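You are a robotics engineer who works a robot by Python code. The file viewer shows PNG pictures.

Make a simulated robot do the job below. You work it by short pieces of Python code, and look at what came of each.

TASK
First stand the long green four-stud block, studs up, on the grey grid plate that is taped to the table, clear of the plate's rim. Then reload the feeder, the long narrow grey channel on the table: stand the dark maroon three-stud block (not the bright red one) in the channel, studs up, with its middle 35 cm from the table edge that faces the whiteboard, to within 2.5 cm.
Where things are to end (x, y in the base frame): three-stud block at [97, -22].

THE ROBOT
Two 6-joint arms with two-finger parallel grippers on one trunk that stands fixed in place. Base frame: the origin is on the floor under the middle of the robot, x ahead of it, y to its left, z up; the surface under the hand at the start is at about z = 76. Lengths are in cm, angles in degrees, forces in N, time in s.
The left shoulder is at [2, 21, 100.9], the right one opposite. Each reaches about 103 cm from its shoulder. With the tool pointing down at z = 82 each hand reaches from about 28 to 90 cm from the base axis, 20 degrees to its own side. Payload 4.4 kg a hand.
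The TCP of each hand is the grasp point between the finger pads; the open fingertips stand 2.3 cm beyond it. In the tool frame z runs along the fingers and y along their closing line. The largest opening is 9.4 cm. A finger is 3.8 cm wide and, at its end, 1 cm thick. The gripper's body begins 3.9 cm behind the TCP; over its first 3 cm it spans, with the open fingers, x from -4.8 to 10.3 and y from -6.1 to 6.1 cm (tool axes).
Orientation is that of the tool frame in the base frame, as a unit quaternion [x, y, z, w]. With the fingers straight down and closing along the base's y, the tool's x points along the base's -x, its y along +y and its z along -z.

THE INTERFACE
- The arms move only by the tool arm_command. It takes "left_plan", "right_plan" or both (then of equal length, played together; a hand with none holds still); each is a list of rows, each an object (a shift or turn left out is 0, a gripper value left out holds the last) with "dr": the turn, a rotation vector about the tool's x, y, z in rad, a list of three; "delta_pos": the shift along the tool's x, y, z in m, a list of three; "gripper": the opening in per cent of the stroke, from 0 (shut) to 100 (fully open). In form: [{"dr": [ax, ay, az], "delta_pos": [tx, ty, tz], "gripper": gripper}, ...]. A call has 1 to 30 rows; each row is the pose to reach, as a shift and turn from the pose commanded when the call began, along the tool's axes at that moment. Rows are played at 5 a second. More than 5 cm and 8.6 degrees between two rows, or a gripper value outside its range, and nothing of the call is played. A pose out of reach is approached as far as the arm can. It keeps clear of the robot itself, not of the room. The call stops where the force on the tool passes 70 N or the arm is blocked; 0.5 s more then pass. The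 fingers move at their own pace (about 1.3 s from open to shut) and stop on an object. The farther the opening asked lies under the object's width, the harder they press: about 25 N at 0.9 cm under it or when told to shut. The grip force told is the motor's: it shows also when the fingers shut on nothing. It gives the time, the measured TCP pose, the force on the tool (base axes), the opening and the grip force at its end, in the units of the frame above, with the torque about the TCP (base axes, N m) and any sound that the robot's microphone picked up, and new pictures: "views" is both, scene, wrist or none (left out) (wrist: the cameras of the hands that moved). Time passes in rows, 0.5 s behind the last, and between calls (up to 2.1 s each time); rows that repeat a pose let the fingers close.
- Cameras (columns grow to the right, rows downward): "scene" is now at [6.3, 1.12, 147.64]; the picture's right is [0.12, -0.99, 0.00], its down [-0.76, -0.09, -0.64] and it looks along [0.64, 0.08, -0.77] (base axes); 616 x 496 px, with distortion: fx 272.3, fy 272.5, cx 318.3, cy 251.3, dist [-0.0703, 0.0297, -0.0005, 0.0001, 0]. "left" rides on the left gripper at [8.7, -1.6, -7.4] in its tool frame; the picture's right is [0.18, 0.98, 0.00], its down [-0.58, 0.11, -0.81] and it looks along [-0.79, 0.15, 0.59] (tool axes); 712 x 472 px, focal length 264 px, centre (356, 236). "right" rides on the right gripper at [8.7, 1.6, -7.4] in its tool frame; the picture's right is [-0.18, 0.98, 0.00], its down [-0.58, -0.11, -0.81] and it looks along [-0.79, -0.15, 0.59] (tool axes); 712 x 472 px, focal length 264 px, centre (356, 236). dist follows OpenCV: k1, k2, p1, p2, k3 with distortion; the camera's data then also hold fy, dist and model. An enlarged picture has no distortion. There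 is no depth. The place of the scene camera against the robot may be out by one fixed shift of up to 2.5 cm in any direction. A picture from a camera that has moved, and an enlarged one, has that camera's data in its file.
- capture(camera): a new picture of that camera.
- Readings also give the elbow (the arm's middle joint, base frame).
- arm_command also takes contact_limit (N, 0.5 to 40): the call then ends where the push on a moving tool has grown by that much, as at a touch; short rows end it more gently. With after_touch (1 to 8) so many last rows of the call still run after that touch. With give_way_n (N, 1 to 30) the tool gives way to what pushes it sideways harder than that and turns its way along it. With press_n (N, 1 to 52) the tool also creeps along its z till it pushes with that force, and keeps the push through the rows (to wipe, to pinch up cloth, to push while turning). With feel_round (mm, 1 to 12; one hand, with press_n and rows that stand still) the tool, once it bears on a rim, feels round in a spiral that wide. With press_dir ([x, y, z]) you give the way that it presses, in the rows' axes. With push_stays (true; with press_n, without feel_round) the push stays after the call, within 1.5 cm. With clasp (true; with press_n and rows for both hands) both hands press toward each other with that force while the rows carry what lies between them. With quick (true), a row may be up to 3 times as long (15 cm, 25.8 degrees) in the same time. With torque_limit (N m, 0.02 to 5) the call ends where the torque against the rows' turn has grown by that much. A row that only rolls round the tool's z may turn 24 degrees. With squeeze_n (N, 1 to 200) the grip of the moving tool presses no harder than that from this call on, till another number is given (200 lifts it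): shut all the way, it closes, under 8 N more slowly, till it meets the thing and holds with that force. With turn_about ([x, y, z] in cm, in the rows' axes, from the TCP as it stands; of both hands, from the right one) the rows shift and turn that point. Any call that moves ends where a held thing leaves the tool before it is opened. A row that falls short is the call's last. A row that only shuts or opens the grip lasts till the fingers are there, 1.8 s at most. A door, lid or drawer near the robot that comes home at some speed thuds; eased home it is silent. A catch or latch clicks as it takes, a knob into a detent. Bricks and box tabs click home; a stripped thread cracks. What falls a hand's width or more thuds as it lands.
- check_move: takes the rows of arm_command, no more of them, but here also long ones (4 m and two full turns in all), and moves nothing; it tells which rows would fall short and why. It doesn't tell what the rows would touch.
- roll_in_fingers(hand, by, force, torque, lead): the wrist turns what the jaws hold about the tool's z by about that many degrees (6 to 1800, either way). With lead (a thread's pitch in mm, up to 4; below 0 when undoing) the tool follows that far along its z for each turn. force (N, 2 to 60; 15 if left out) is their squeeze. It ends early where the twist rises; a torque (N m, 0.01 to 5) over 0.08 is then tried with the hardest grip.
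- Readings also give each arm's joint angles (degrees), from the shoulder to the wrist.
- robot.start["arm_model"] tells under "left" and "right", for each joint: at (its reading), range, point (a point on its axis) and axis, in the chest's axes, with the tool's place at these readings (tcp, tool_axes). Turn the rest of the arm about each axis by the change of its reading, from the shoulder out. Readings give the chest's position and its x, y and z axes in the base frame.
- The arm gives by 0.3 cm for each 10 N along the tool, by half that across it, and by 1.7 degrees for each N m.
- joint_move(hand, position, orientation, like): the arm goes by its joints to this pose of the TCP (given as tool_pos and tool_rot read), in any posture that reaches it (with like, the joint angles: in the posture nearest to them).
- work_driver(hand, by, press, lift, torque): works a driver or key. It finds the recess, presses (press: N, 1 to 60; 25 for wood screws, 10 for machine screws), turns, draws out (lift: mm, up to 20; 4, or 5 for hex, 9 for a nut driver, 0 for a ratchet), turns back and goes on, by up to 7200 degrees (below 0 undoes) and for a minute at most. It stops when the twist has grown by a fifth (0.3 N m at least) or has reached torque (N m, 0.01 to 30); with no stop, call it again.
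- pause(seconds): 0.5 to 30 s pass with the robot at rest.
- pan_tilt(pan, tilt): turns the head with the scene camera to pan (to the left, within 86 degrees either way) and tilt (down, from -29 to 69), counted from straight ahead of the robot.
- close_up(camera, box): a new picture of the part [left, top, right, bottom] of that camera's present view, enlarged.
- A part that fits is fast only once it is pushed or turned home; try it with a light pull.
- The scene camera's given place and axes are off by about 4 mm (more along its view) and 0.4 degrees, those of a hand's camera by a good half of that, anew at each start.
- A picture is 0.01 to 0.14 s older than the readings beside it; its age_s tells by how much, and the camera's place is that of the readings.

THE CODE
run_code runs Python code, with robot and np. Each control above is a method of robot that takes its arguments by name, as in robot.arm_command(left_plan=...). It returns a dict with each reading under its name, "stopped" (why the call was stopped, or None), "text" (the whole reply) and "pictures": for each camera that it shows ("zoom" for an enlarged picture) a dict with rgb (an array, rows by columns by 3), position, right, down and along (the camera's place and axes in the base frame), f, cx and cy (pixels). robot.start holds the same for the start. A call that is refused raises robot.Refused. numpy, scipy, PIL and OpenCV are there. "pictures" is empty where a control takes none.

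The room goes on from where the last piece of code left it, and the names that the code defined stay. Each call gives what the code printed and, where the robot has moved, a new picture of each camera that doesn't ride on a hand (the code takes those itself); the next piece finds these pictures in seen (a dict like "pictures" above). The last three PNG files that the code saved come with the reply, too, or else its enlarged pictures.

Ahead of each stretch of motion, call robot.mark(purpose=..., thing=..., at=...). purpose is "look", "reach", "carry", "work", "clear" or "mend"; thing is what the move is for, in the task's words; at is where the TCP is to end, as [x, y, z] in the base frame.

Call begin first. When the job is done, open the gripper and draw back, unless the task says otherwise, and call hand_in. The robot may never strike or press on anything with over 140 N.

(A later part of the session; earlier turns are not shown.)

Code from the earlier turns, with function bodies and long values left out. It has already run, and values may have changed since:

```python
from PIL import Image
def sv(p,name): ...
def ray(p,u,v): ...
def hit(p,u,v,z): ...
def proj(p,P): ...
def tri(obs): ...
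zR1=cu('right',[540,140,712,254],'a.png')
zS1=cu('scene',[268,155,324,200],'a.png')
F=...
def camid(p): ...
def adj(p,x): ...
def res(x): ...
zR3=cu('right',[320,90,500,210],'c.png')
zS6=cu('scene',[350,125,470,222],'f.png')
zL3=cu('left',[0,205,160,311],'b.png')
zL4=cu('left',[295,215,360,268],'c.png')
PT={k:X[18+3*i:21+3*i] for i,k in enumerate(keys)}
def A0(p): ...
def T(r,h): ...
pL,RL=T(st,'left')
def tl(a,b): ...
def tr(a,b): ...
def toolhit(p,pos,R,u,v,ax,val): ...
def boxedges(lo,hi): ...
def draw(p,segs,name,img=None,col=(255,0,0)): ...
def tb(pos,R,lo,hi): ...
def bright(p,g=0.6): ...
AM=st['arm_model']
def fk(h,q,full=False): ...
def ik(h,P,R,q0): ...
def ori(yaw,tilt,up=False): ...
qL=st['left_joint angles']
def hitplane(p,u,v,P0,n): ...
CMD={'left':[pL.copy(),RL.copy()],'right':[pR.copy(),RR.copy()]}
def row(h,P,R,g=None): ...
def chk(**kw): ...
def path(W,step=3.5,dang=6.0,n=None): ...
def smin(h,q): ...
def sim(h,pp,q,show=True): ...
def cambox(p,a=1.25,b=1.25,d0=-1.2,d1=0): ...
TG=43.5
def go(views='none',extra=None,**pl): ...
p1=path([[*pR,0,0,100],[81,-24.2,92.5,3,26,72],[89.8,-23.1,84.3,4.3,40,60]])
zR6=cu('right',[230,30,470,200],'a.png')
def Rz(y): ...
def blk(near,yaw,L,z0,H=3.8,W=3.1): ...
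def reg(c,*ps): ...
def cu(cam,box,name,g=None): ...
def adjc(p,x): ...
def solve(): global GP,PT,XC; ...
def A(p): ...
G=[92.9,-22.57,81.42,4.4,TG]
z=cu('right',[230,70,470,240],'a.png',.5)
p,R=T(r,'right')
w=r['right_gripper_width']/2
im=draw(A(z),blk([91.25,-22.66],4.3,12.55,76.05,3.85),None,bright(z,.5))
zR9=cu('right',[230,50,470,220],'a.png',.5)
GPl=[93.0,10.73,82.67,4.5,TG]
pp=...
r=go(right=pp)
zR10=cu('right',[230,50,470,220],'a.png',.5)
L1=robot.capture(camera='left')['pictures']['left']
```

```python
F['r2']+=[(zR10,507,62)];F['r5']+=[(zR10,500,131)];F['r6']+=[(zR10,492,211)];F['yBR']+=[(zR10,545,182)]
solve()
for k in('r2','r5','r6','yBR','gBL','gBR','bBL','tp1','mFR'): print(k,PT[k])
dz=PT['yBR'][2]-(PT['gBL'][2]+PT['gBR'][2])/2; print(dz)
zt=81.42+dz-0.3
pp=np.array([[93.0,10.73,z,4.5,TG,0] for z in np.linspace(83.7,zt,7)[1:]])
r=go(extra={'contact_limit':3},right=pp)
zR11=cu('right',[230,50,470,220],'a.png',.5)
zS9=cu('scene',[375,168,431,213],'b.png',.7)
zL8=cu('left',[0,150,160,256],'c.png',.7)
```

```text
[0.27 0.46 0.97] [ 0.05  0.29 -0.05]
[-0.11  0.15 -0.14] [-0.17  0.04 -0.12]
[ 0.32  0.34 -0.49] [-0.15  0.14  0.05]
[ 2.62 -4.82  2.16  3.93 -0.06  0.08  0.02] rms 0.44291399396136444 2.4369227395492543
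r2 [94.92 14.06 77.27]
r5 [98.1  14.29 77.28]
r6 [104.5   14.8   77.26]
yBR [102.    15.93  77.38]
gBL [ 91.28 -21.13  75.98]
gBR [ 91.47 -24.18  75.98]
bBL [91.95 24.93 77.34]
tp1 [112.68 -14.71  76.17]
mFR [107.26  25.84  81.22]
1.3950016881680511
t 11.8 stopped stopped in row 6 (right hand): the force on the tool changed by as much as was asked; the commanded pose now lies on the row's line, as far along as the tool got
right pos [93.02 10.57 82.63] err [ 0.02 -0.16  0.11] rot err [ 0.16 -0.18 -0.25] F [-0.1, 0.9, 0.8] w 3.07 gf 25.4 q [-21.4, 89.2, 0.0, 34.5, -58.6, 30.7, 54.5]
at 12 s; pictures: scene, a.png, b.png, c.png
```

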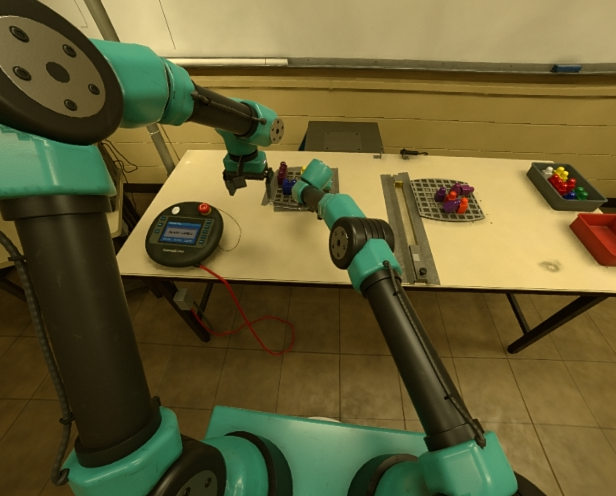

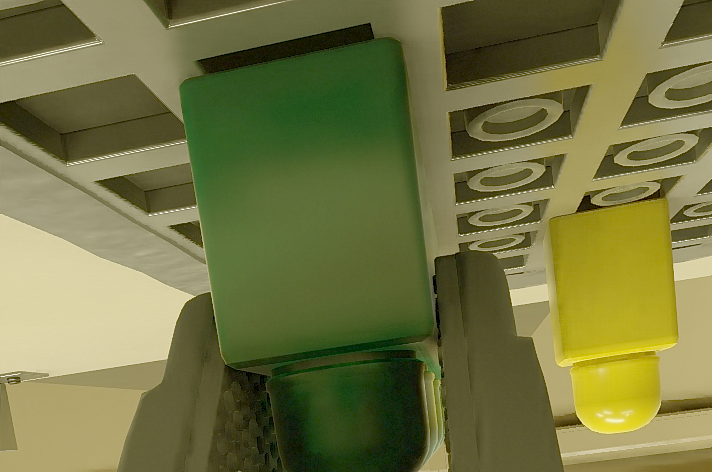

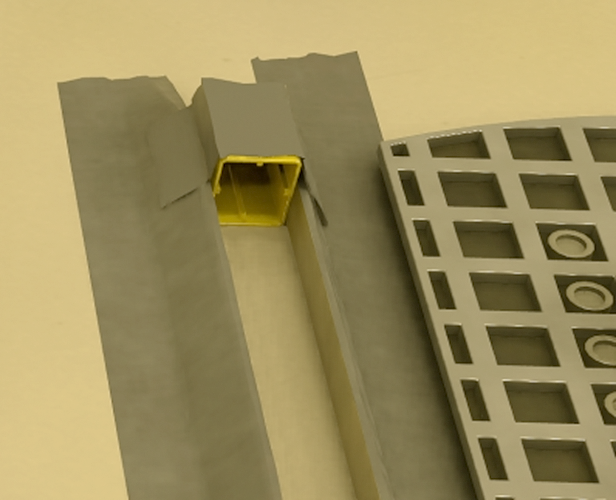

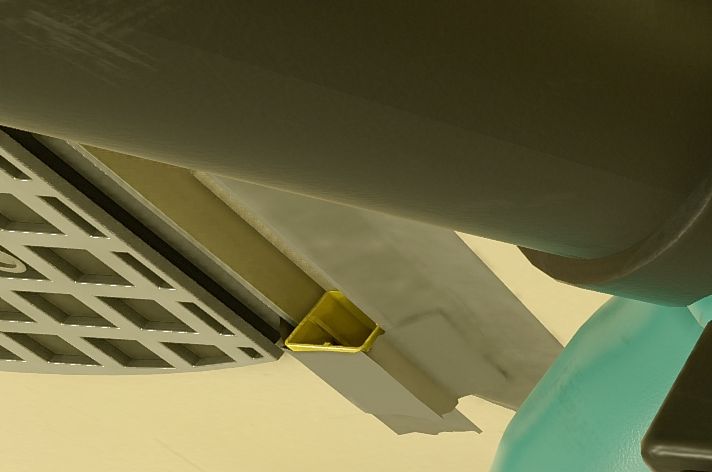

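```python
CMD['right']=[np.array([93.0,10.73,82.6]),ori(4.5,TG)]
ZP=77.27; ZT=76.05; H=3.87
print(hit(A(zL4),459,150,ZP),hit(A(zL4),327,139,ZP),hit(A(zL4),451,289,ZP+H),hit(A(zL4),313,279,ZP+H))
bs=tri([(A(zS1),198,276),(A(zL4),236,237),(A(zR1),661,295)])[0]; print(bs,tri([(A(zS1),141,174),(A(zL4),372,401),(A(zR1),636,369)]))
def bluepts():
    a,b=PT['bBL'].copy(),PT['bBR'].copy(); a[2]=b[2]=ZP; l=(a-b)/np.linalg.norm(a-b); f=np.array([l[1],-l[0],0]); c=(a+b)/2+f*1.55
    P=[c+f*x+l*y+[0,0,z] for x in np.linspace(-1.55,1.55,5) for y in np.linspace(-3.15,3.15,9) for z in np.linspace(0,H,5)]
    for s in(-1,1):
        for th in np.linspace(0,np.pi/2,8):
            for ph in np.linspace(0,2*np.pi,20): P.append(c+l*s*1.58+[1.35*np.sin(th)*np.cos(ph),1.35*np.sin(th)*np.sin(ph),H+1.35+1.15*np.cos(th)])
    return np.array(P)
def handboxes(w,h):
    w=w/2; s=-1 if h=='left' else 1
    return {'f+':([-1.9,w,-3.9],[1.9,w+1.4,2.3]),'f-':([-1.9,-w-1.4,-3.9],[1.9,-w,2.3]),'c+':([-2.2,w,-5.6],[2.2,w+1.4,-3]),'c-':([-2.2,-w-1.4,-5.6],[2.2,-w,-3]),'rail':([-2.65,-4.8,-9.2],[2.65,4.8,-3.9]),'cam':([7.8,s*1.7-1.5,-9.5],[10.6,s*1.7+1.5,-6.3]),'brk':([2,s*1.2-1.5,-10.5],[9,s*1.2+1.5,-8])}
def clear(P,w,h='left'):
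    t=(P-w[:3])@ori(w[3],w[4]); o={}
    for k,(lo,hi) in handboxes(w[5]*.094,h).items():
        o[k]=np.linalg.norm(np.maximum(0,np.maximum(np.array(lo)-t,t-np.array(hi))),axis=1).min()
    k=min(o,key=o.get); m=t[:,2]<-3.9
    return k,round(o[k],2),round(np.linalg.norm(t[m,:2],axis=1).min(),2) if m.any() else None
BP=bluepts()
for t in (47,49,51):
  for x in (98.9,99.3,99.7):
    for zt in (83.0,83.3):
        w=np.array([x,26.9,zt,3.3,t,55]); q,e=ik('left',w[:3],ori(3.3,t),qL)
        print(t,x,zt,'overlap',round(ZP+H-(zt-2.3*np.cos(np.radians(t))-1.9*np.sin(np.radians(t))),2),clear(BP,w),q[3].round(),round(e,2))
```

```text
[98.11 28.34 77.27] [98.27 25.32 77.27] [98.06 28.31 81.14] [98.24 25.3  81.14]
[93.46 23.54 83.55] (array([99.28, 26.83, 83.51]), [0.09, 0.05, 0.04])
47 98.9 83.0 overlap 1.1 ('rail', np.float64(0.3), np.float64(3.91)) 35.0 0.0
47 98.9 83.3 overlap 0.8 ('rail', np.float64(0.55), np.float64(4.22)) 35.0 0.0
47 99.3 83.0 overlap 1.1 ('rail', np.float64(0.5), np.float64(4.06)) 28.0 0.0
47 99.3 83.3 overlap 0.8 ('rail', np.float64(0.73), np.float64(4.3)) 29.0 0.0
47 99.7 83.0 overlap 1.1 ('rail', np.float64(0.76), np.float64(4.28)) 19.0 0.16
47 99.7 83.3 overlap 0.8 ('rail', np.float64(0.99), np.float64(4.47)) 19.0 0.14
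49 98.9 83.0 overlap 1.08 ('rail', np.float64(0.16), np.float64(3.8)) 41.0 0.0
49 98.9 83.3 overlap 0.78 ('rail', np.float64(0.39), np.float64(4.04)) 41.0 0.0
49 99.3 83.0 overlap 1.08 ('rail', np.float64(0.36), np.float64(3.94)) 36.0 0.0
49 99.3 83.3 overlap 0.78 ('rail', np.float64(0.59), np.float64(4.18)) 36.0 0.0
49 99.7 83.0 overlap 1.08 ('rail', np.float64(0.62), np.float64(4.15)) 29.0 0.0
49 99.7 83.3 overlap 0.78 ('rail', np.float64(0.84), np.float64(4.34)) 30.0 0.0
51 98.9 83.0 overlap 1.06 ('rail', np.float64(0.01), np.float64(3.69)) 46.0 0.0
51 98.9 83.3 overlap 0.76 ('rail', np.float64(0.25), np.float64(3.88)) 46.0 0.0
51 99.3 83.0 overlap 1.06 ('rail', np.float64(0.21), np.float64(3.82)) 42.0 0.0
51 99.3 83.3 overlap 0.76 ('rail', np.float64(0.45), np.float64(4.02)) 42.0 0.0
51 99.7 83.0 overlap 1.06 ('rail', np.float64(0.47), np.float64(4.02)) 37.0 0.0
51 99.7 83.3 overlap 0.76 ('rail', np.float64(0.7), np.float64(4.22)) 38.0 0.0
at 12 s; pictures: none, as the robot has not moved
```

```python
TM=48.5; TR=35
M=[99.4,26.88,83.2,3.2,TM]
pr=path([[93.0,10.73,82.6,4.5,TG,60],[89.3,10.4,86.6,4.5,39,60],[83,4,89,12,30,60],[78,-6,89,42,27,60]])
plft=path([[*pL,0,0,100],[86,26.2,95,2,29,68],[95.9,26.68,86.7,3.2,45,55]])
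dl=4
n=len(plft)+dl
plft2=np.vstack([np.repeat([[*pL,0,0,100]],dl,0),plft]); pr=path([[93.0,10.73,82.6,4.5,TG,60],[89.3,10.4,86.6,4.5,39,60],[83,4,89,12,30,60],[78,-6,89,42,27,60]],n=n-4)
pr2=np.vstack([pr,np.repeat(pr[-1:],4,0)])
def armpts(h,q):
    P,R,pts=fk(h,q,True); a5=None
    # shoulder, elbow, forearm end, wrist, tcp
    m=AM[h]; q0=np.array(q,float); q1=q0.copy(); q1[4]+=180
    fe=(pts[5]+fk(h,q1,True)[2][5])/2
    ch=[pts[1],pts[3],fe,pts[5],P]
    return np.vstack([np.linspace(a,b,12) for a,b in zip(ch[:-1],ch[1:])])
def sim2(pl,pr,ql,qr):
    for a,b in zip(pl,pr):
        ql2,e1=ik('left',a[:3],ori(*a[3:5]),ql); qr2,e2=ik('right',b[:3],ori(*b[3:5]),qr)
        Pa,Pb=armpts('left',ql2),armpts('right',qr2)
        print(a[:5].round(0),b[:5].round(0),'dq',round(abs(ql2-ql).max()),round(abs(qr2-qr).max()),'e',round(e1+e2,2),'dist',round(np.linalg.norm(Pa[:,None]-Pb[None],axis=2).min(),1),clear(BP,a)[:2]); ql,qr=ql2,qr2
    return ql,qr
print(sim2(plft2,pr2,np.array(r['left_joint angles']),np.array(r['right_joint angles'])))
print(chk(left=[(w[:3],ori(*w[3:5])) for w in plft2],right=[(w[:3],ori(*w[3:5])) for w in pr2]))
```

```text
[ 64.  26. 102.   0.   0.] [93. 11. 83.  4. 43.] dq 0 2 e 0.0 dist 18.5 ('f-', np.float64(31.9))
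[ 64.  26. 102.   0.   0.] [92. 11. 84.  4. 42.] dq 0 7 e 0.0 dist 18.0 ('f-', np.float64(31.9))
[ 64.  26. 102.   0.   0.] [90. 11. 86.  4. 40.] dq 0 7 e 0.0 dist 17.1 ('f-', np.float64(31.9))
[ 64.  26. 102.   0.   0.] [88. 10. 87.  5. 37.] dq 0 7 e 0.0 dist 16.7 ('f-', np.float64(31.9))
[ 64.  26. 102.   0.   1.] [86.  8. 88.  7. 34.] dq 1 8 e 0.0 dist 17.3 ('f-', np.float64(31.35))
[ 66.  26. 102.   0.   3.] [84.  5. 89. 10. 31.] dq 2 6 e 0.0 dist 18.9 ('f-', np.float64(29.74))
[ 69.  26. 102.   0.   6.] [82.  3. 89. 14. 30.] dq 3 5 e 0.0 dist 20.9 ('f-', np.float64(27.08))
[ 72.  26. 101.   1.  10.] [81.  1. 89. 17. 29.] dq 4 6 e 0.0 dist 22.5 ('f-', np.float64(23.94))
[ 75.  26. 100.   1.  14.] [80. -0. 89. 22. 28.] dq 4 9 e 0.0 dist 22.7 ('f-', np.float64(20.9))
[78. 26. 99.  1. 18.] [79. -2. 89. 27. 28.] dq 4 12 e 0.0 dist 23.1 ('f-', np.float64(17.96))
[81. 26. 97.  2. 22.] [79. -4. 89. 32. 27.] dq 4 15 e 0.0 dist 23.7 ('f-', np.float64(15.16))
[84. 26. 96.  2. 27.] [78. -5. 89. 38. 27.] dq 4 14 e 0.0 dist 24.5 ('f-', np.float64(12.59))
[87. 26. 94.  2. 31.] [78. -6. 89. 41. 27.] dq 4 8 e 0.0 dist 25.3 ('f-', np.float64(9.99))
[90. 26. 93.  2. 35.] [78. -6. 89. 42. 27.] dq 4 3 e 0.0 dist 26.0 ('f-', np.float64(6.92))
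[92. 26. 90.  3. 39.] [78. -6. 89. 42. 27.] dq 6 0 e 0.0 dist 26.7 ('f-', np.float64(3.86))
[94. 27. 88.  3. 42.] [78. -6. 89. 42. 27.] dq 6 0 e 0.0 dist 27.5 ('f-', np.float64(1.9))
[96. 27. 87.  3. 44.] [78. -6. 89. 42. 27.] dq 4 0 e 0.0 dist 28.0 ('f-', np.float64(1.56))
[96. 27. 87.  3. 45.] [78. -6. 89. 42. 27.] dq 1 0 e 0.0 dist 28.0 ('f-', np.float64(1.56))
(array([  1.54,  69.26,   0.  ,  55.39, -63.49,  16.92,  49.03]), array([-14.02,  55.33,   0.  ,  81.01, -13.67,  25.37, -20.06]))
every row is in reach
at 12 s; pictures: scene
```

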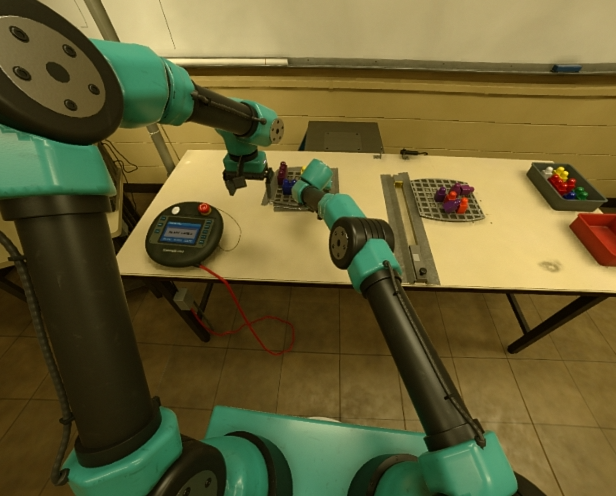

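```python
robot.mark(purpose='clear',thing='long green four-stud block',at=[78,-6,89])
pr=path([[93.0,10.73,82.6,4.5,TG,60],[89.3,10.4,86.6,4.5,39,60],[83,4,89,12,30,60],[78,-6,89,42,27,60]])
r=go('wrist',right=np.vstack([[[93.0,10.73,82.6,4.5,TG,60]],pr]))
R2=r['pictures']['right']; reg(2,R2); sv(R2,'a.png')
zS10=cu('scene',[255,148,350,224],'b.png',.8)
```

```text
t 15.5 stopped None
right pos [77.98 -6.05 89.06] err [-0.02 -0.05  0.06] rot err [ 0.03  0.13 -0.14] F [0.2, -0.7, -0.7] w 5.65 gf 0.0 q [-14.0, 55.2, 0.0, 81.2, -14.0, 25.4, -19.6]
at 15 s; pictures: scene, a.png, b.png
```

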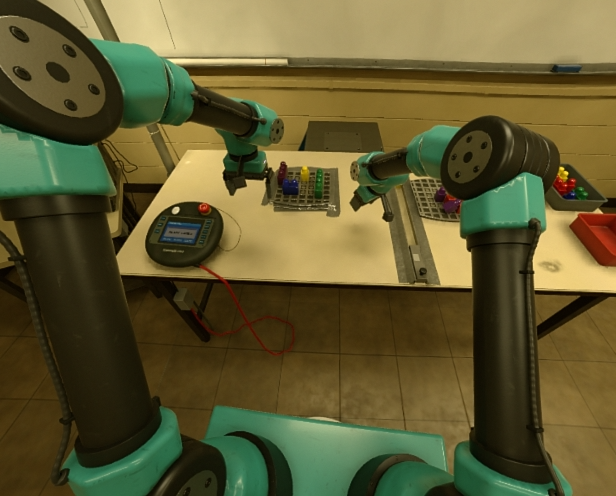

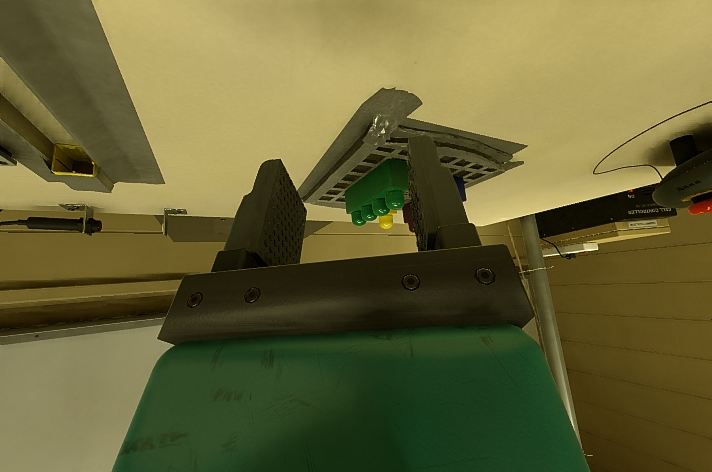

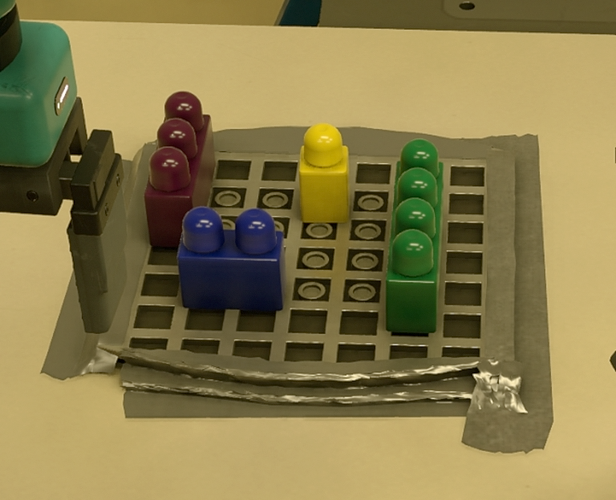

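```python
zR12=cu('right',[0,110,200,243],None)
robot.mark(purpose='reach',thing='dark maroon three-stud block',at=M[:3])
r=go('wrist',left=plft)
L2=r['pictures']['left']; reg(1,L2); sv(L2,'a.png'); r2=r
zL9=cu('left',[220,30,490,210],'b.png',.5)
p,R=T(r,'left'); w=r['left_gripper_width']/2
im=draw(A(zL9),blk([98.17,26.82],3.2,9.4,ZP,H),None,bright(zL9,.5))
draw(A(zL9),tb(p,R,[-1.9,w,-3],[1.9,w+1,2.3])+tb(p,R,[-1.9,-w-1,-3],[1.9,-w,2.3]),'c.png',im,(0,255,255))
```

```text
t 18.6 stopped None
left pos [95.85 26.6  86.76] err [-0.05 -0.08  0.06] rot err [ 0.11 -0.03 -0.18] F [-0.4, 0.4, -0.5] w 5.19 gf 0.1 q [1.5, 68.9, 0.0, 56.2, -64.8, 16.6, 50.2]
at 19 s; pictures: scene, a.png, b.png, c.png
```

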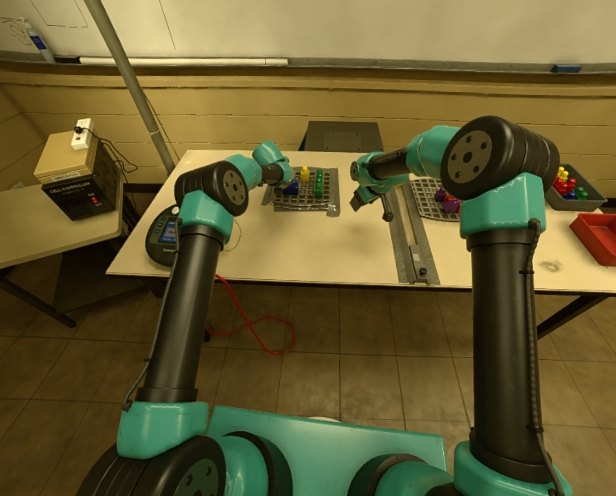

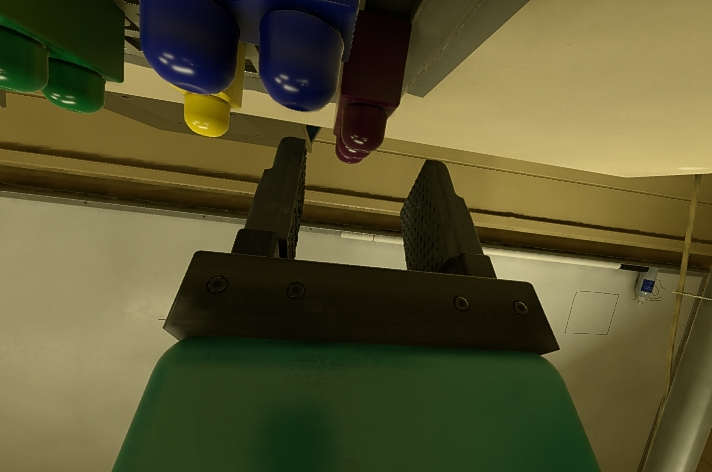

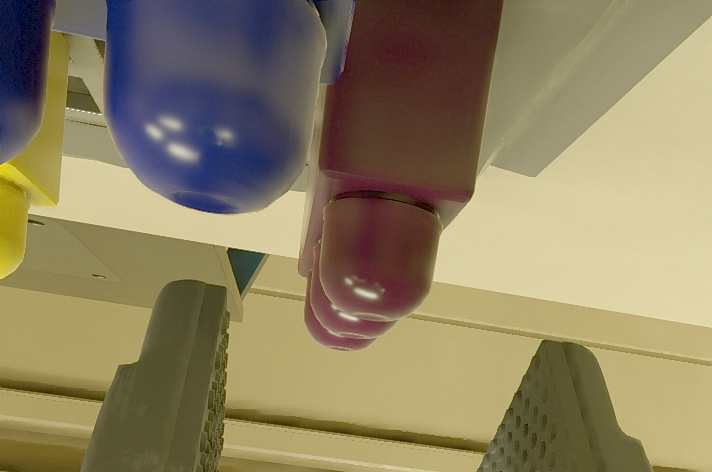

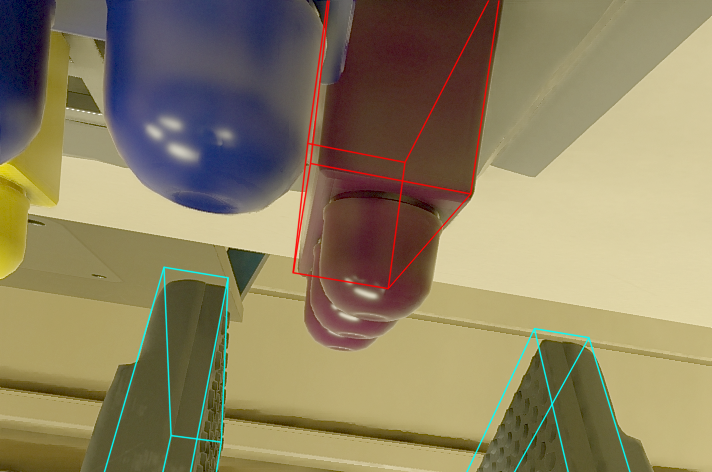

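```python
print('blue top',hitplane(A(zL9),208,211,[93.5,23.5,0],np.array([1,0,0.])))
M=[99.45,26.99,83.2,3.3,TM]
print(chk(left=[(M[:3],ori(*M[3:5]))]))
robot.mark(purpose='reach',thing='dark maroon three-stud block',at=M[:3])
pp=path([plft[-1],[98.2,26.9,84.9,3.3,47.5,55],[*M,55]],n=6)
print([clear(BP,w)[:2] for w in pp])
r=go('wrist',extra={'contact_limit':4},left=pp)
L3=r['pictures']['left']; reg(1,L3); Image.fromarray(bright(L3,.5)).save('a.png')
zS11=cu('scene',[255,148,350,224],'b.png',.8)
zR13=cu('right',[380,150,520,243],'c.png',.6)
```

```text
blue top [93.5  23.78 83.59]
every row is in reach
[('f-', np.float64(1.64)), ('f-', np.float64(1.82)), ('f-', np.float64(1.89)), ('rail', np.float64(1.25)), ('rail', np.float64(0.76)), ('rail', np.float64(0.64))]
t 21.2 stopped None
left pos [99.36 27.01 83.26] err [-0.09  0.02  0.06] rot err [ 0.18 -0.06 -0.08] F [0.4, -0.8, -0.1] w 5.19 gf 0.0 q [1.5, 80.8, 0.0, 34.3, -47.3, 19.7, 31.0]
at 21 s; pictures: scene, a.png, b.png, c.png
```

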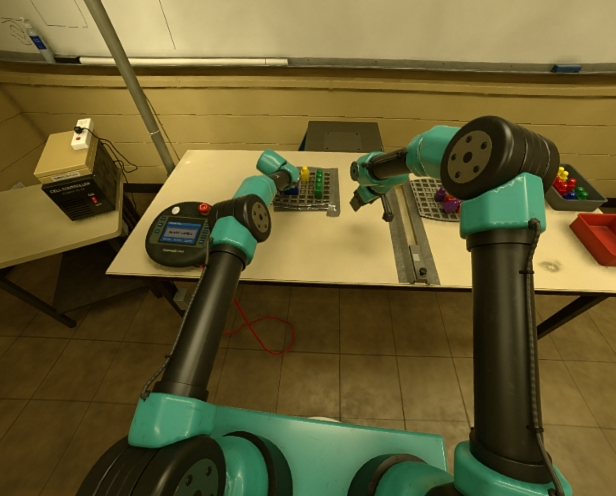

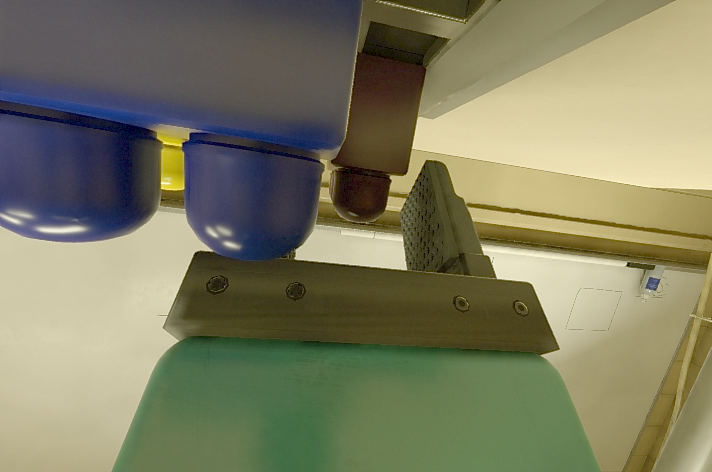

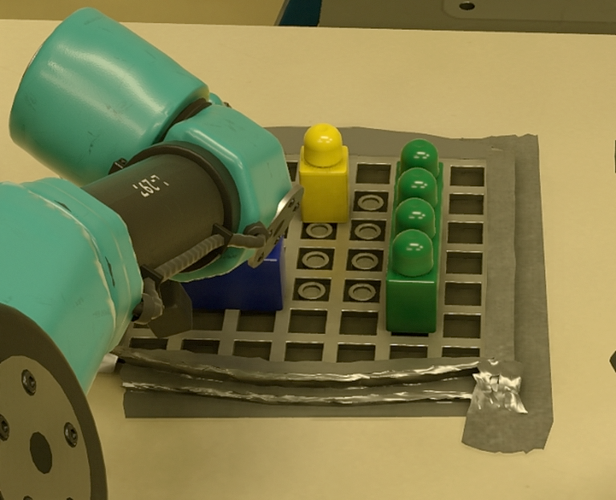

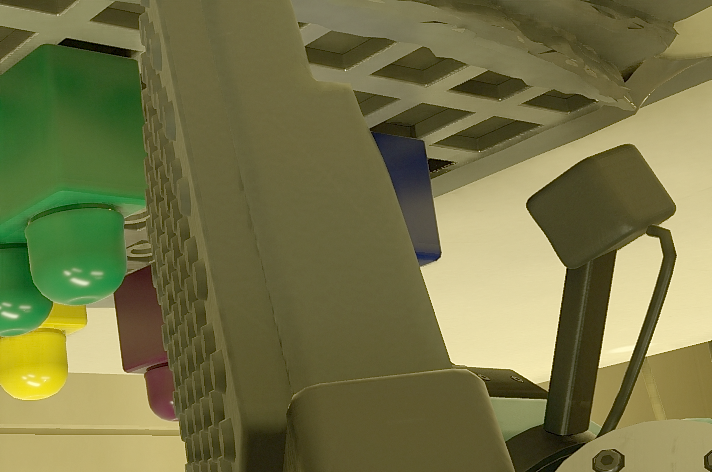

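```python
r=go(left=np.array([[*M,0]])); rM=r
zL10=cu('left',[220,40,490,240],'a.png',.5)
# plan the carry to the pass-over pose
HX=77; HZ=86.0   # left TCP height
ZB=HZ-(83.25-ZP)  # block underside
HL=[HX,3.2,HZ,-90,TM]
pl=path([[*M,0],[99.35,27.1,86.6,3.3,TM,0],[97.5,27,91,0,TM-2,0],[88,20,91,-32,TM-4,0],[*HL,0]],step=3.2)
HRpre=[HX,-9.0,ZB+5.45+3.5,90,TR]
pr3=path([pr[-1],[77,-9.5,89,68,31,60],[*HRpre,60]],n=len(pl))
print(len(pl)); print(sim2(pl,pr3,np.array(r['left_joint angles']),np.array(r['right_joint angles'])))
print(chk(left=[(w[:3],ori(*w[3:5])) for w in pl],right=[(w[:3],ori(*w[3:5])) for w in pr3]))
pM,RM=T(r,'left')
BV=np.array([RM.T@(a-pM) for e in blk([98.17,26.9],3.2,9.4,ZP,H) for a in e])
for w in pl[:12]:
    V=BV@ori(*w[3:5]).T+w[:3]; print(V.min(0),V.max(0))
```

```text
t 21.9 stopped None
left pos [99.36 27.02 83.27] err [-0.09  0.03  0.07] rot err [ 0.18 -0.06 -0.08] F [-0.3, 0.7, -0.4] w 3.05 gf 24.6 q [1.5, 80.8, 0.0, 34.3, -47.3, 19.7, 31.1]
21
[99. 27. 84.  3. 48.] [78. -6. 89. 42. 27.] dq 3 2 e 0.0 dist 26.9 ('rail', np.float64(1.07))
[99. 27. 85.  3. 48.] [78. -6. 89. 44. 27.] dq 2 3 e 0.0 dist 27.6 ('rail', np.float64(2.49))
[99. 27. 88.  3. 48.] [78. -7. 89. 46. 28.] dq 3 5 e 0.0 dist 28.1 ('cam', np.float64(4.53))
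[98. 27. 91.  0. 47.] [78. -7. 89. 49. 28.] dq 7 6 e 0.0 dist 28.9 ('f-', np.float64(6.13))
[96. 27. 91. -3. 46.] [77. -8. 89. 51. 28.] dq 7 6 e 0.0 dist 30.1 ('f-', np.float64(5.23))
[94. 26. 91. -9. 45.] [77. -8. 89. 54. 29.] dq 11 5 e 0.0 dist 30.6 ('f-', np.float64(4.49))
[ 92.  24.  91. -15.  45.] [77. -9. 89. 57. 29.] dq 17 5 e 0.0 dist 30.9 ('f-', np.float64(4.47))
[ 91.  23.  91. -22.  45.] [77. -9. 89. 59. 30.] dq 18 5 e 0.0 dist 31.3 ('f+', np.float64(4.81))
[ 89.  21.  91. -28.  45.] [77. -9. 89. 62. 30.] dq 14 4 e 0.0 dist 31.8 ('f+', np.float64(5.7))
[ 87.  19.  91. -34.  45.] [77. -9. 89. 65. 30.] dq 11 4 e 0.0 dist 30.7 ('f+', np.float64(6.51))
[ 86.  18.  91. -40.  45.] [77. -9. 89. 67. 31.] dq 9 4 e 0.0 dist 28.9 ('f+', np.float64(7.46))
[ 85.  16.  91. -46.  45.] [77. -9. 89. 70. 31.] dq 8 3 e 0.0 dist 27.1 ('f+', np.float64(8.68))
[ 83.  15.  90. -52.  45.] [77. -9. 89. 73. 32.] dq 7 3 e 0.0 dist 25.2 ('f+', np.float64(10.09))
[ 82.  13.  90. -58.  45.] [77. -9. 89. 75. 32.] dq 6 3 e 0.0 dist 23.3 ('f+', np.float64(11.64))
[ 81.  11.  89. -64.  46.] [77. -9. 89. 78. 33.] dq 5 3 e 0.0 dist 21.3 ('rail', np.float64(11.93))
[ 80.  10.  89. -70.  46.] [77. -9. 89. 81. 33.] dq 5 3 e 0.0 dist 19.4 ('rail', np.float64(12.44))
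[ 79.   8.  88. -75.  47.] [77. -9. 89. 83. 34.] dq 4 3 e 0.0 dist 17.4 ('rail', np.float64(13.24))
[ 78.   6.  87. -81.  47.] [77. -9. 89. 86. 34.] dq 4 2 e 0.0 dist 15.5 ('rail', np.float64(14.25))
[ 77.   4.  87. -86.  48.] [77. -9. 89. 88. 35.] dq 3 2 e 0.0 dist 13.8 ('rail', np.float64(14.93))
[ 77.   4.  86. -89.  48.] [77. -9. 89. 90. 35.] dq 2 1 e 0.0 dist 12.9 ('rail', np.float64(15.21))
[ 77.   3.  86. -90.  48.] [77. -9. 89. 90. 35.] dq 1 0 e 0.0 dist 12.6 ('rail', np.float64(15.32))
(array([  -6.82,   64.9 ,    0.  ,   59.  ,   34.11,   57.5 , -102.24]), array([ -7.18,  59.77,   0.  ,  62.52,  17.75,  57.07, -92.43]))
every row is in reach
[98.16 25.33 77.72] [107.73  28.97  81.61]
[98.12 25.39 79.3 ] [107.69  29.04  83.19]
[97.79 25.41 81.99] [107.36  29.    85.93]
[96.26 25.38 84.67] [105.8   28.55  88.87]
[94.58 24.53 84.63] [104.32  28.18  88.93]
[92.62 22.8  84.56] [102.57  27.3   88.94]
[90.53 20.54 84.5 ] [100.63  26.01  88.95]
[88.5  18.06 84.45] [98.61 24.5  88.96]
[86.68 15.65 84.43] [96.64 22.96 88.96]
[85.18 13.53 84.42] [94.89 21.53 88.95]
[83.8  11.49 84.3 ] [93.17 20.08 88.83]
[82.49  9.46 84.08] [91.41 18.56 88.58]
at 22 s; pictures: scene, a.png
```

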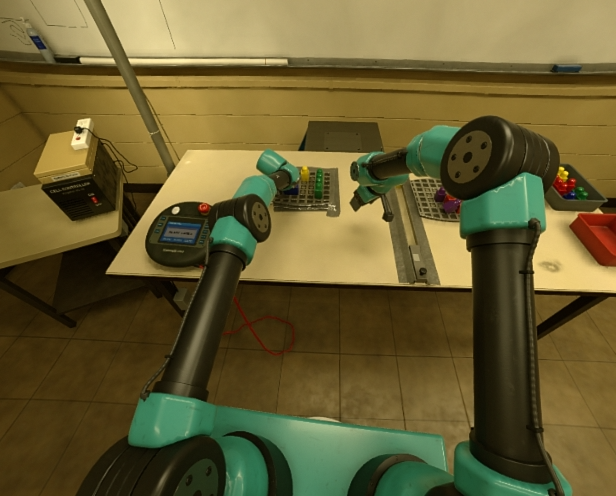

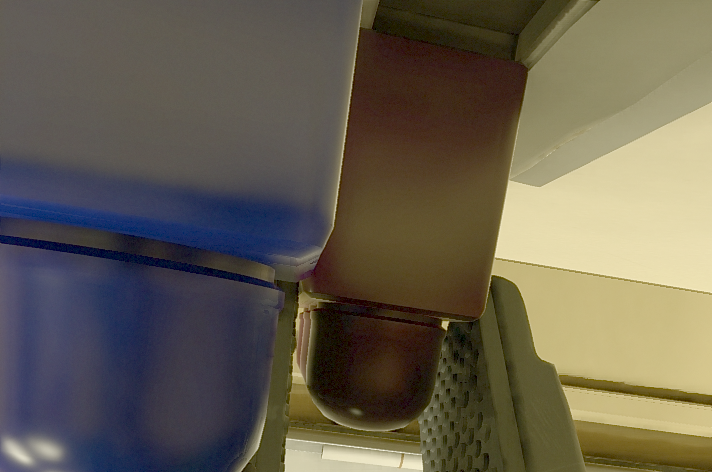

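```python
robot.mark(purpose='carry',thing='dark maroon three-stud block',at=HL[:3])
pl0=path([[*M,0],[99.35,27.1,87,3.3,TM,0],[98.0,27,92.3,2,TM-1.5,0]],step=3.0)
r=go(left=pl0)
zL11=cu('left',[220,40,490,240],'a.png',.5)
R3=robot.capture(camera='right')['pictures']['right']; reg(2,R3); Image.fromarray(bright(R3,.7)).save('b.png')
```

```text
t 23.6 stopped None
left pos [97.97 27.   92.4 ] err [-0.03  0.    0.1 ] rot err [ 0.15  0.08 -0.06] F [-0.4, 0.4, -0.1] w 3.05 gf 25.0 q [-0.9, 70.6, 0.0, 42.6, -42.4, 23.6, 26.7]
at 24 s; pictures: scene, a.png, b.png
```

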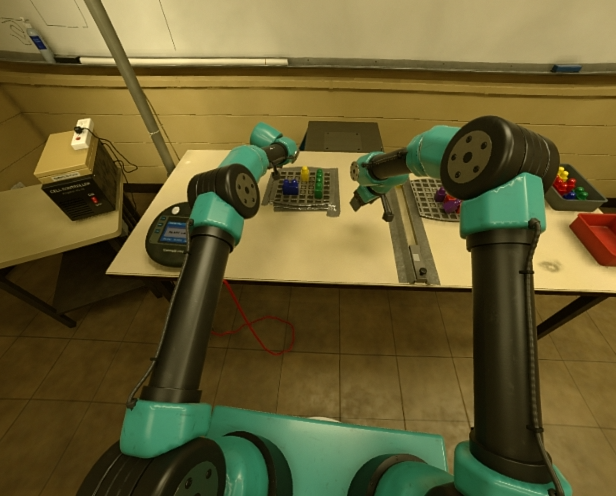

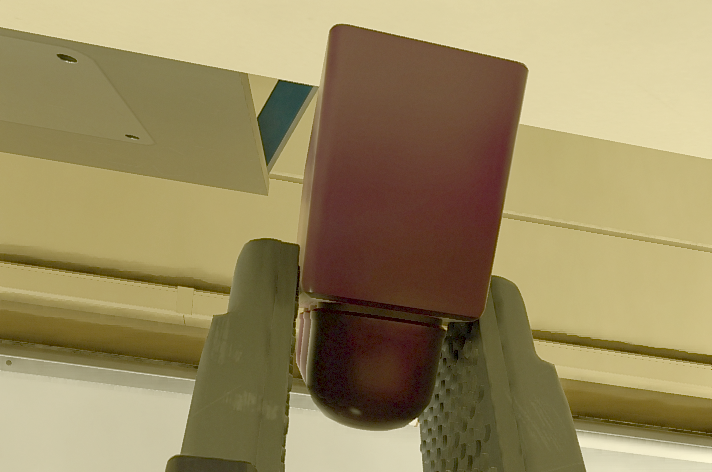

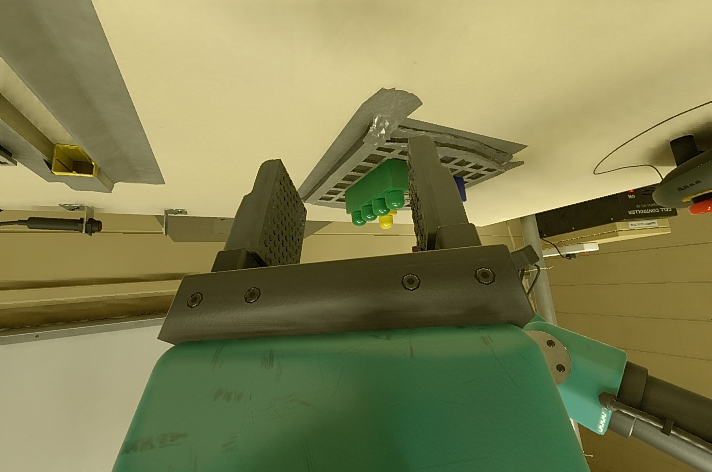

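```python
pl=path([pl0[-1],[88,20,92,-32,TM-4,0],[*HL,0]],step=3.2)
HRpre=[HX,-8.8,ZB+5.45+2.5,90,TR]
pr3=path([pr[-1],[77,-9.5,89,68,31,60],[*HRpre,60]],n=len(pl))
HR=[HX,-3.1,ZB+5.4,90,TR]
print(chk(left=[(w[:3],ori(*w[3:5])) for w in pl]+[(HL[:3],ori(*HL[3:5]))],right=[(w[:3],ori(*w[3:5])) for w in pr3]+[(HR[:3],ori(*HR[3:5]))]))
q=ik('right',np.array(HR[:3]),ori(*HR[3:5]),[-7,60,0,62,18,57,-92])[0]
sim('right',path([[*HR,0],[84,-15,87,50,31,0],[93.5,-22.4,86,7,TR,0],[94.2,-22.6,84,4.3,TR,0],[94.2,-22.6,81.4,4.3,TR,0]]),q)
```

```text
every row is in reach
[77.1 -3.4 85.5 89.1 34.8  0. ] [-10.  64.  62.  18.  53. -90.] d 1 e 0.0 s 0.275
[77.6 -4.4 85.7 86.2 34.3  0. ] [-10.  63.  62.  18.  51. -88.] d 2 e 0.0 s 0.276
[78.3 -6.1 86.  81.5 33.5  0. ] [ -9.  63.  63.  16.  49. -84.] d 4 e 0.0 s 0.278
[79.3 -7.9 86.3 75.8 32.7  0. ] [ -8.  62.  63.  15.  46. -78.] d 5 e 0.0 s 0.279
[80.3 -9.7 86.6 70.1 32.   0. ] [ -7.  61.  63.  13.  44. -73.] d 5 e 0.0 s 0.278
[ 81.3 -11.4  86.8  64.4  31.5   0. ] [ -6.  61.  63.  11.  42. -67.] d 6 e 0.0 s 0.276
[ 82.3 -12.9  86.9  58.7  31.2   0. ] [ -6.  61.  63.   8.  40. -61.] d 6 e 0.0 s 0.272
[ 83.4 -14.3  87.   53.   31.    0. ] [ -5.  61.  62.   6.  38. -55.] d 6 e 0.0 s 0.265
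[ 84.5 -15.6  87.   47.3  31.    0. ] [ -5.  61.  62.   3.  36. -48.] d 7 e 0.0 s 0.256
[ 85.7 -16.8  87.   41.4  31.4   0. ] [ -4.  62.  61.   0.  34. -41.] d 7 e 0.0 s 0.244
[ 87.  -18.   86.9  35.4  32.    0. ] [ -4.  63.  60.  -3.  32. -34.] d 8 e 0.0 s 0.228
[ 88.3 -19.2  86.9  29.4  32.8   0. ] [ -3.  63.  59.  -8.  30. -25.] d 8 e 0.0 s 0.207
[ 89.6 -20.2  86.7  23.4  33.5   0. ] [ -3.  65.  57. -13.  28. -16.] d 9 e 0.0 s 0.182
[ 90.9 -21.1  86.6  17.7  34.3   0. ] [ -3.  66.  56. -19.  27.  -6.] d 10 e 0.0 s 0.158
[ 92.2 -21.8  86.3  12.3  34.8   0. ] [ -3.  68.  53. -25.  27.   3.] d 9 e 0.0 s 0.137
[ 93.4 -22.4  86.    7.4  35.    0. ] [ -3.  70.  50. -30.  28.  11.] d 8 e 0.0 s 0.122
[ 94.2 -22.6  83.6   4.3  35.    0. ] [ -2.  73.  47. -33.  28.  16.] d 5 e 0.0 s 0.107
[ 94.2 -22.6  82.    4.3  35.    0. ] [ -2.  74.  47. -34.  27.  17.] d 1 e 0.0 s 0.103
[ 94.2 -22.6  81.4   4.3  35.    0. ] [ -1.  75.  47. -34.  27.  17.] d 0 e 0.0 s 0.101
at 24 s; pictures: scene
```

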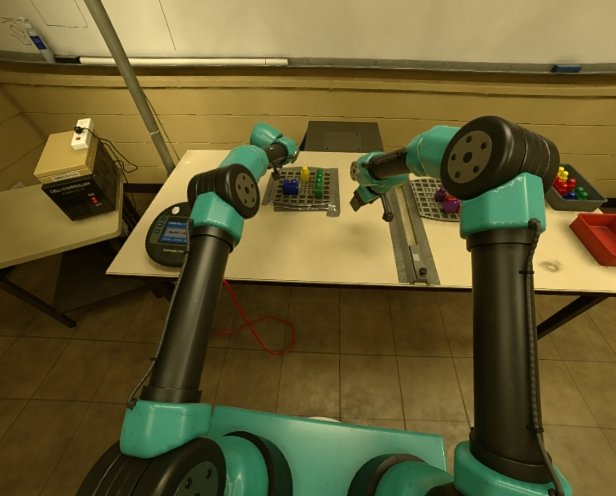

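```python
robot.mark(purpose='carry',thing='dark maroon three-stud block',at=HL[:3])
r=go('wrist',left=pl,right=pr3); r3=r
R4=r['pictures']['right']; reg(2,R4)
zS12=cu('scene',[300,165,410,253],'a.png',.7)
zR14=cu('right',[220,50,490,250],'b.png',.5)
p,R=T(r,'left'); V=BV@R.T+p; segs=list(zip(V[::2],V[1::2]))
draw(A(zS12),segs,'a.png',bright(zS12,.7),(255,255,0))
draw(A(zR14),segs,'c.png',bright(zR14,.5),(255,255,0))
print(V.min(0),V.max(0))
```

```text
t 27.8 stopped None
left pos [77.04  3.1  85.99] err [ 0.04 -0.1  -0.01] rot err [ 0.01 -0.07  0.03] F [0.1, -0.1, 1.0] w 3.05 gf 25.4 q [-6.9, 64.8, 0.0, 59.5, 34.2, 57.1, -102.4]
right pos [76.95 -8.74 88.06] err [-0.05  0.06  0.09] rot err [-0.1   0.18 -0.03] F [0.0, -0.4, 0.0] w 5.65 gf 0.1 q [-7.0, 60.5, 0.0, 62.6, 17.7, 56.5, -92.7]
[75.43 -5.1  79.98] [78.53  4.3  83.86]
at 28 s; pictures: scene, b.png, a.png, c.png
```

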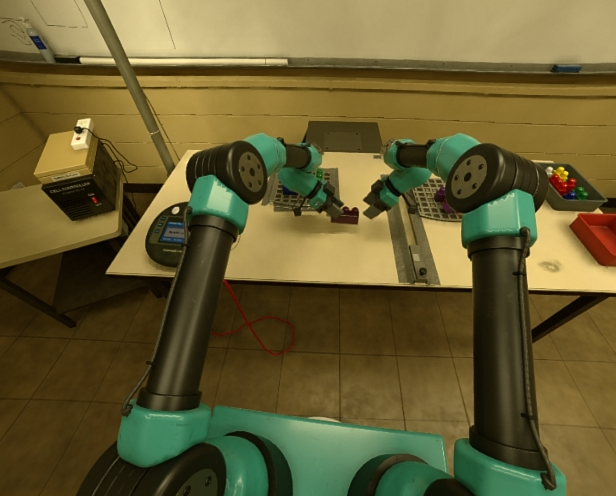

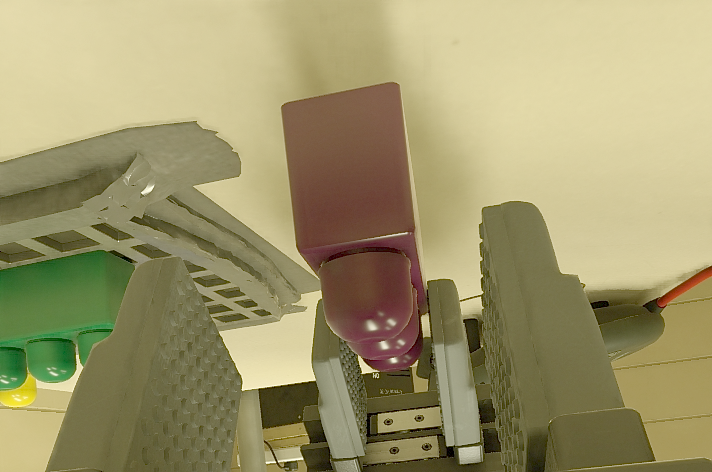

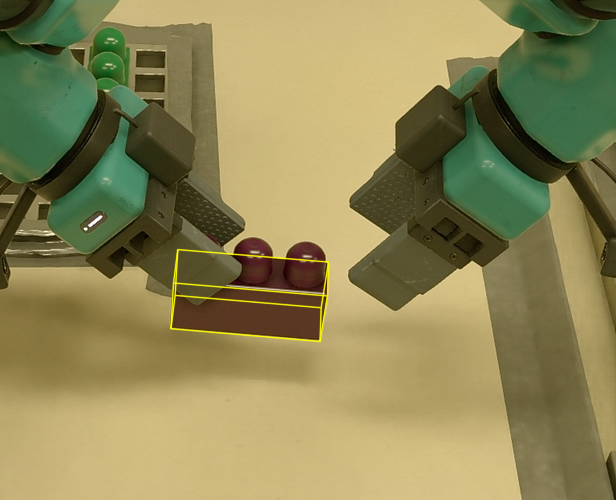

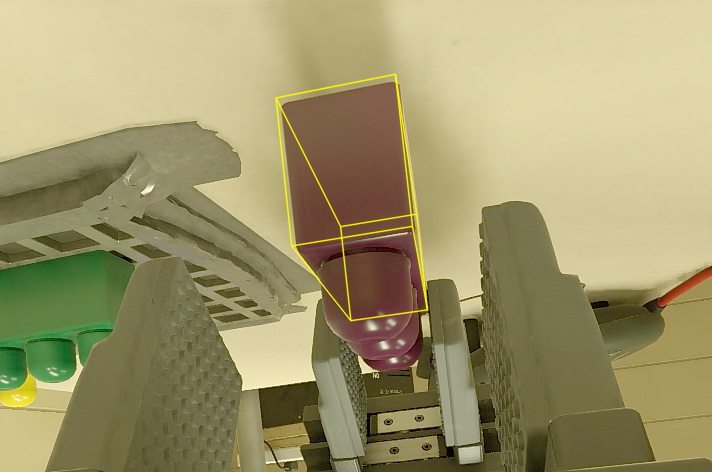

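```python
HR=[77.0,-3.42,85.48,90,TR]
robot.mark(purpose='reach',thing='dark maroon three-stud block',at=HR[:3])
pp=path([pr3[-1],[*HR,60]],n=6)
r=go(right=pp)
zS13=cu('scene',[310,175,390,239],'a.png',.7)
zR15=cu('right',[220,30,490,230],'b.png',.5)
p,R=T(r,'left'); V=BV@R.T+p; segs=list(zip(V[::2],V[1::2]))
im=draw(A(zR15),segs,None,bright(zR15,.5),(255,255,0))
p,R=T(r,'right'); w=1.53
draw(A(zR15),tb(p,R,[-1.9,w,-3],[1.9,w+1,2.3])+tb(p,R,[-1.9,-w-1,-3],[1.9,-w,2.3]),'b.png',im,(0,255,255));
```

```text
t 29.3 stopped None
right pos [77.04 -3.35 85.58] err [0.04 0.07 0.1 ] rot err [-0.1   0.18 -0.03] F [-0.6, 0.8, -0.7] w 5.65 gf 0.0 q [-10.2, 64.1, 0.0, 61.4, 18.3, 53.3, -90.5]
at 29 s; pictures: scene, a.png, b.png
```

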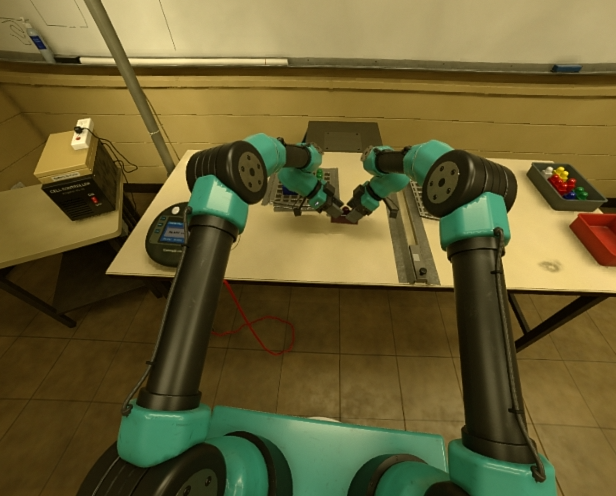

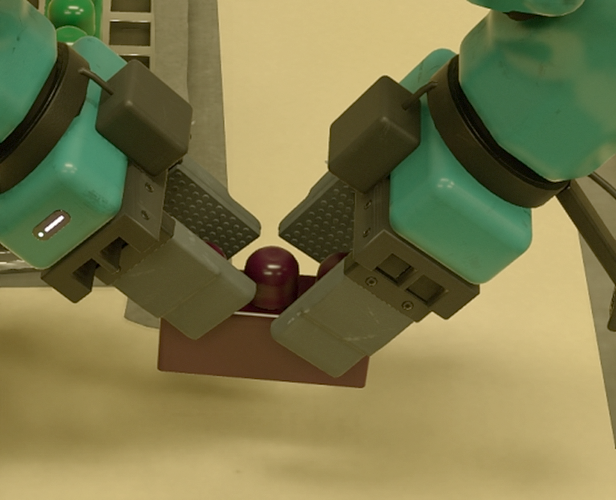

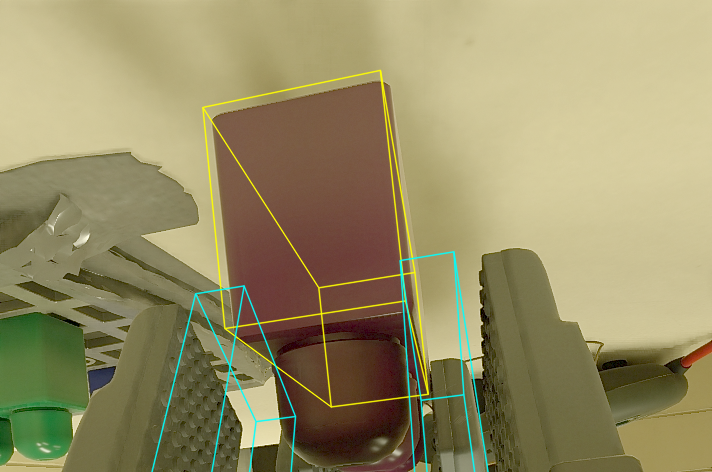

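```python
r=go(right=np.array([[*HR,0]])); rH=r
print(r['left_contact_force'],r['left_gripper_width'],r['left_tool_pos'])
zR16=cu('right',[220,30,490,230],'a.png',.5)
# channel line and far table edge
print('stop corners',hit(A(zS9),221,225,ZT),hit(A(zS9),286,225,ZT))
ZW=78.05
print('left wall top',[hit(A(zS9),*uv,ZW) for uv in[(222,232),(250,358),(281,497)]])
print('right wall foot',[hit(A(zS9),*uv,ZT) for uv in[(288,228),(322,360),(359,498)]])
print('R6 right foot',[hit(A(zR6),*uv,ZT) for uv in[(199,2),(247,92)]],'top',[hit(A(zR6),*uv,ZW) for uv in[(117,2),(260,196)]])
print('R3 walls',[hit(A(zR3),*uv,ZW) for uv in[(300,110),(344,440),(393,90),(416,430)]])
print('R9 right foot',[hit(A(zR9),*uv,ZT) for uv in[(108,2),(180,100)]],'top',[hit(A(zR9),*uv,ZW) for uv in[(2,114),(200,238)]],'left',[hit(A(zR9),*uv,ZW) for uv in[(392,2),(394,36)]])
E=np.array([hit(A(zS6),*uv,ZT) for uv in[(2,152),(175,156),(350,160),(530,164)]]); print(E)
E2=np.array([hit(A(zL3),*uv,ZT) for uv in[(2,295),(300,310),(620,326)]]); print(E2)
```

```text
t 30.1 stopped None
right pos [77.02 -3.37 85.58] err [0.02 0.05 0.1 ] rot err [-0.1   0.18 -0.03] F [-0.3, 0.4, -0.3] w 3.11 gf 24.9 q [-10.2, 64.1, 0.0, 61.5, 18.3, 53.4, -90.5]
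[0.4, 0.1, 0.8] 3.05 [76.97, 3.24, 86.0]
stop corners [103.92 -20.88  76.05] [104.24 -23.42  76.05]
left wall top [array([100.73, -20.27,  78.05]), array([ 93.29, -20.8 ,  78.05]), array([ 85.8 , -21.34,  78.05])]
right wall foot [array([104.05, -23.49,  76.05]), array([ 96.03, -24.12,  76.05]), array([ 88.4 , -24.77,  76.05])]
R6 right foot [array([ 89.59, -24.5 ,  76.05]), array([ 92.04, -24.33,  76.05])] top [array([ 86.58, -24.82,  78.05]), array([ 91.89, -24.31,  78.05])]
R3 walls [array([ 70.59, -25.8 ,  78.05]), array([ 88.05, -24.74,  78.05]), array([ 70.44, -22.54,  78.05]), array([ 87.98, -21.3 ,  78.05])]
R9 right foot [array([ 89.62, -24.37,  76.05]), array([ 92.17, -24.38,  76.05])] top [array([ 87.42, -24.73,  78.05]), array([ 92.01, -24.36,  78.05])] left [array([ 86.77, -21.33,  78.05]), array([ 87.26, -21.33,  78.05])]
[[129.68  -0.72  76.05]
 [131.06 -17.6   76.05]
 [132.45 -34.59  76.05]
 [133.9  -51.98  76.05]]
[[134.22 -57.9   76.05]
 [132.98 -41.56  76.05]
 [131.58 -23.24  76.05]]
at 30 s; pictures: scene, a.png
```

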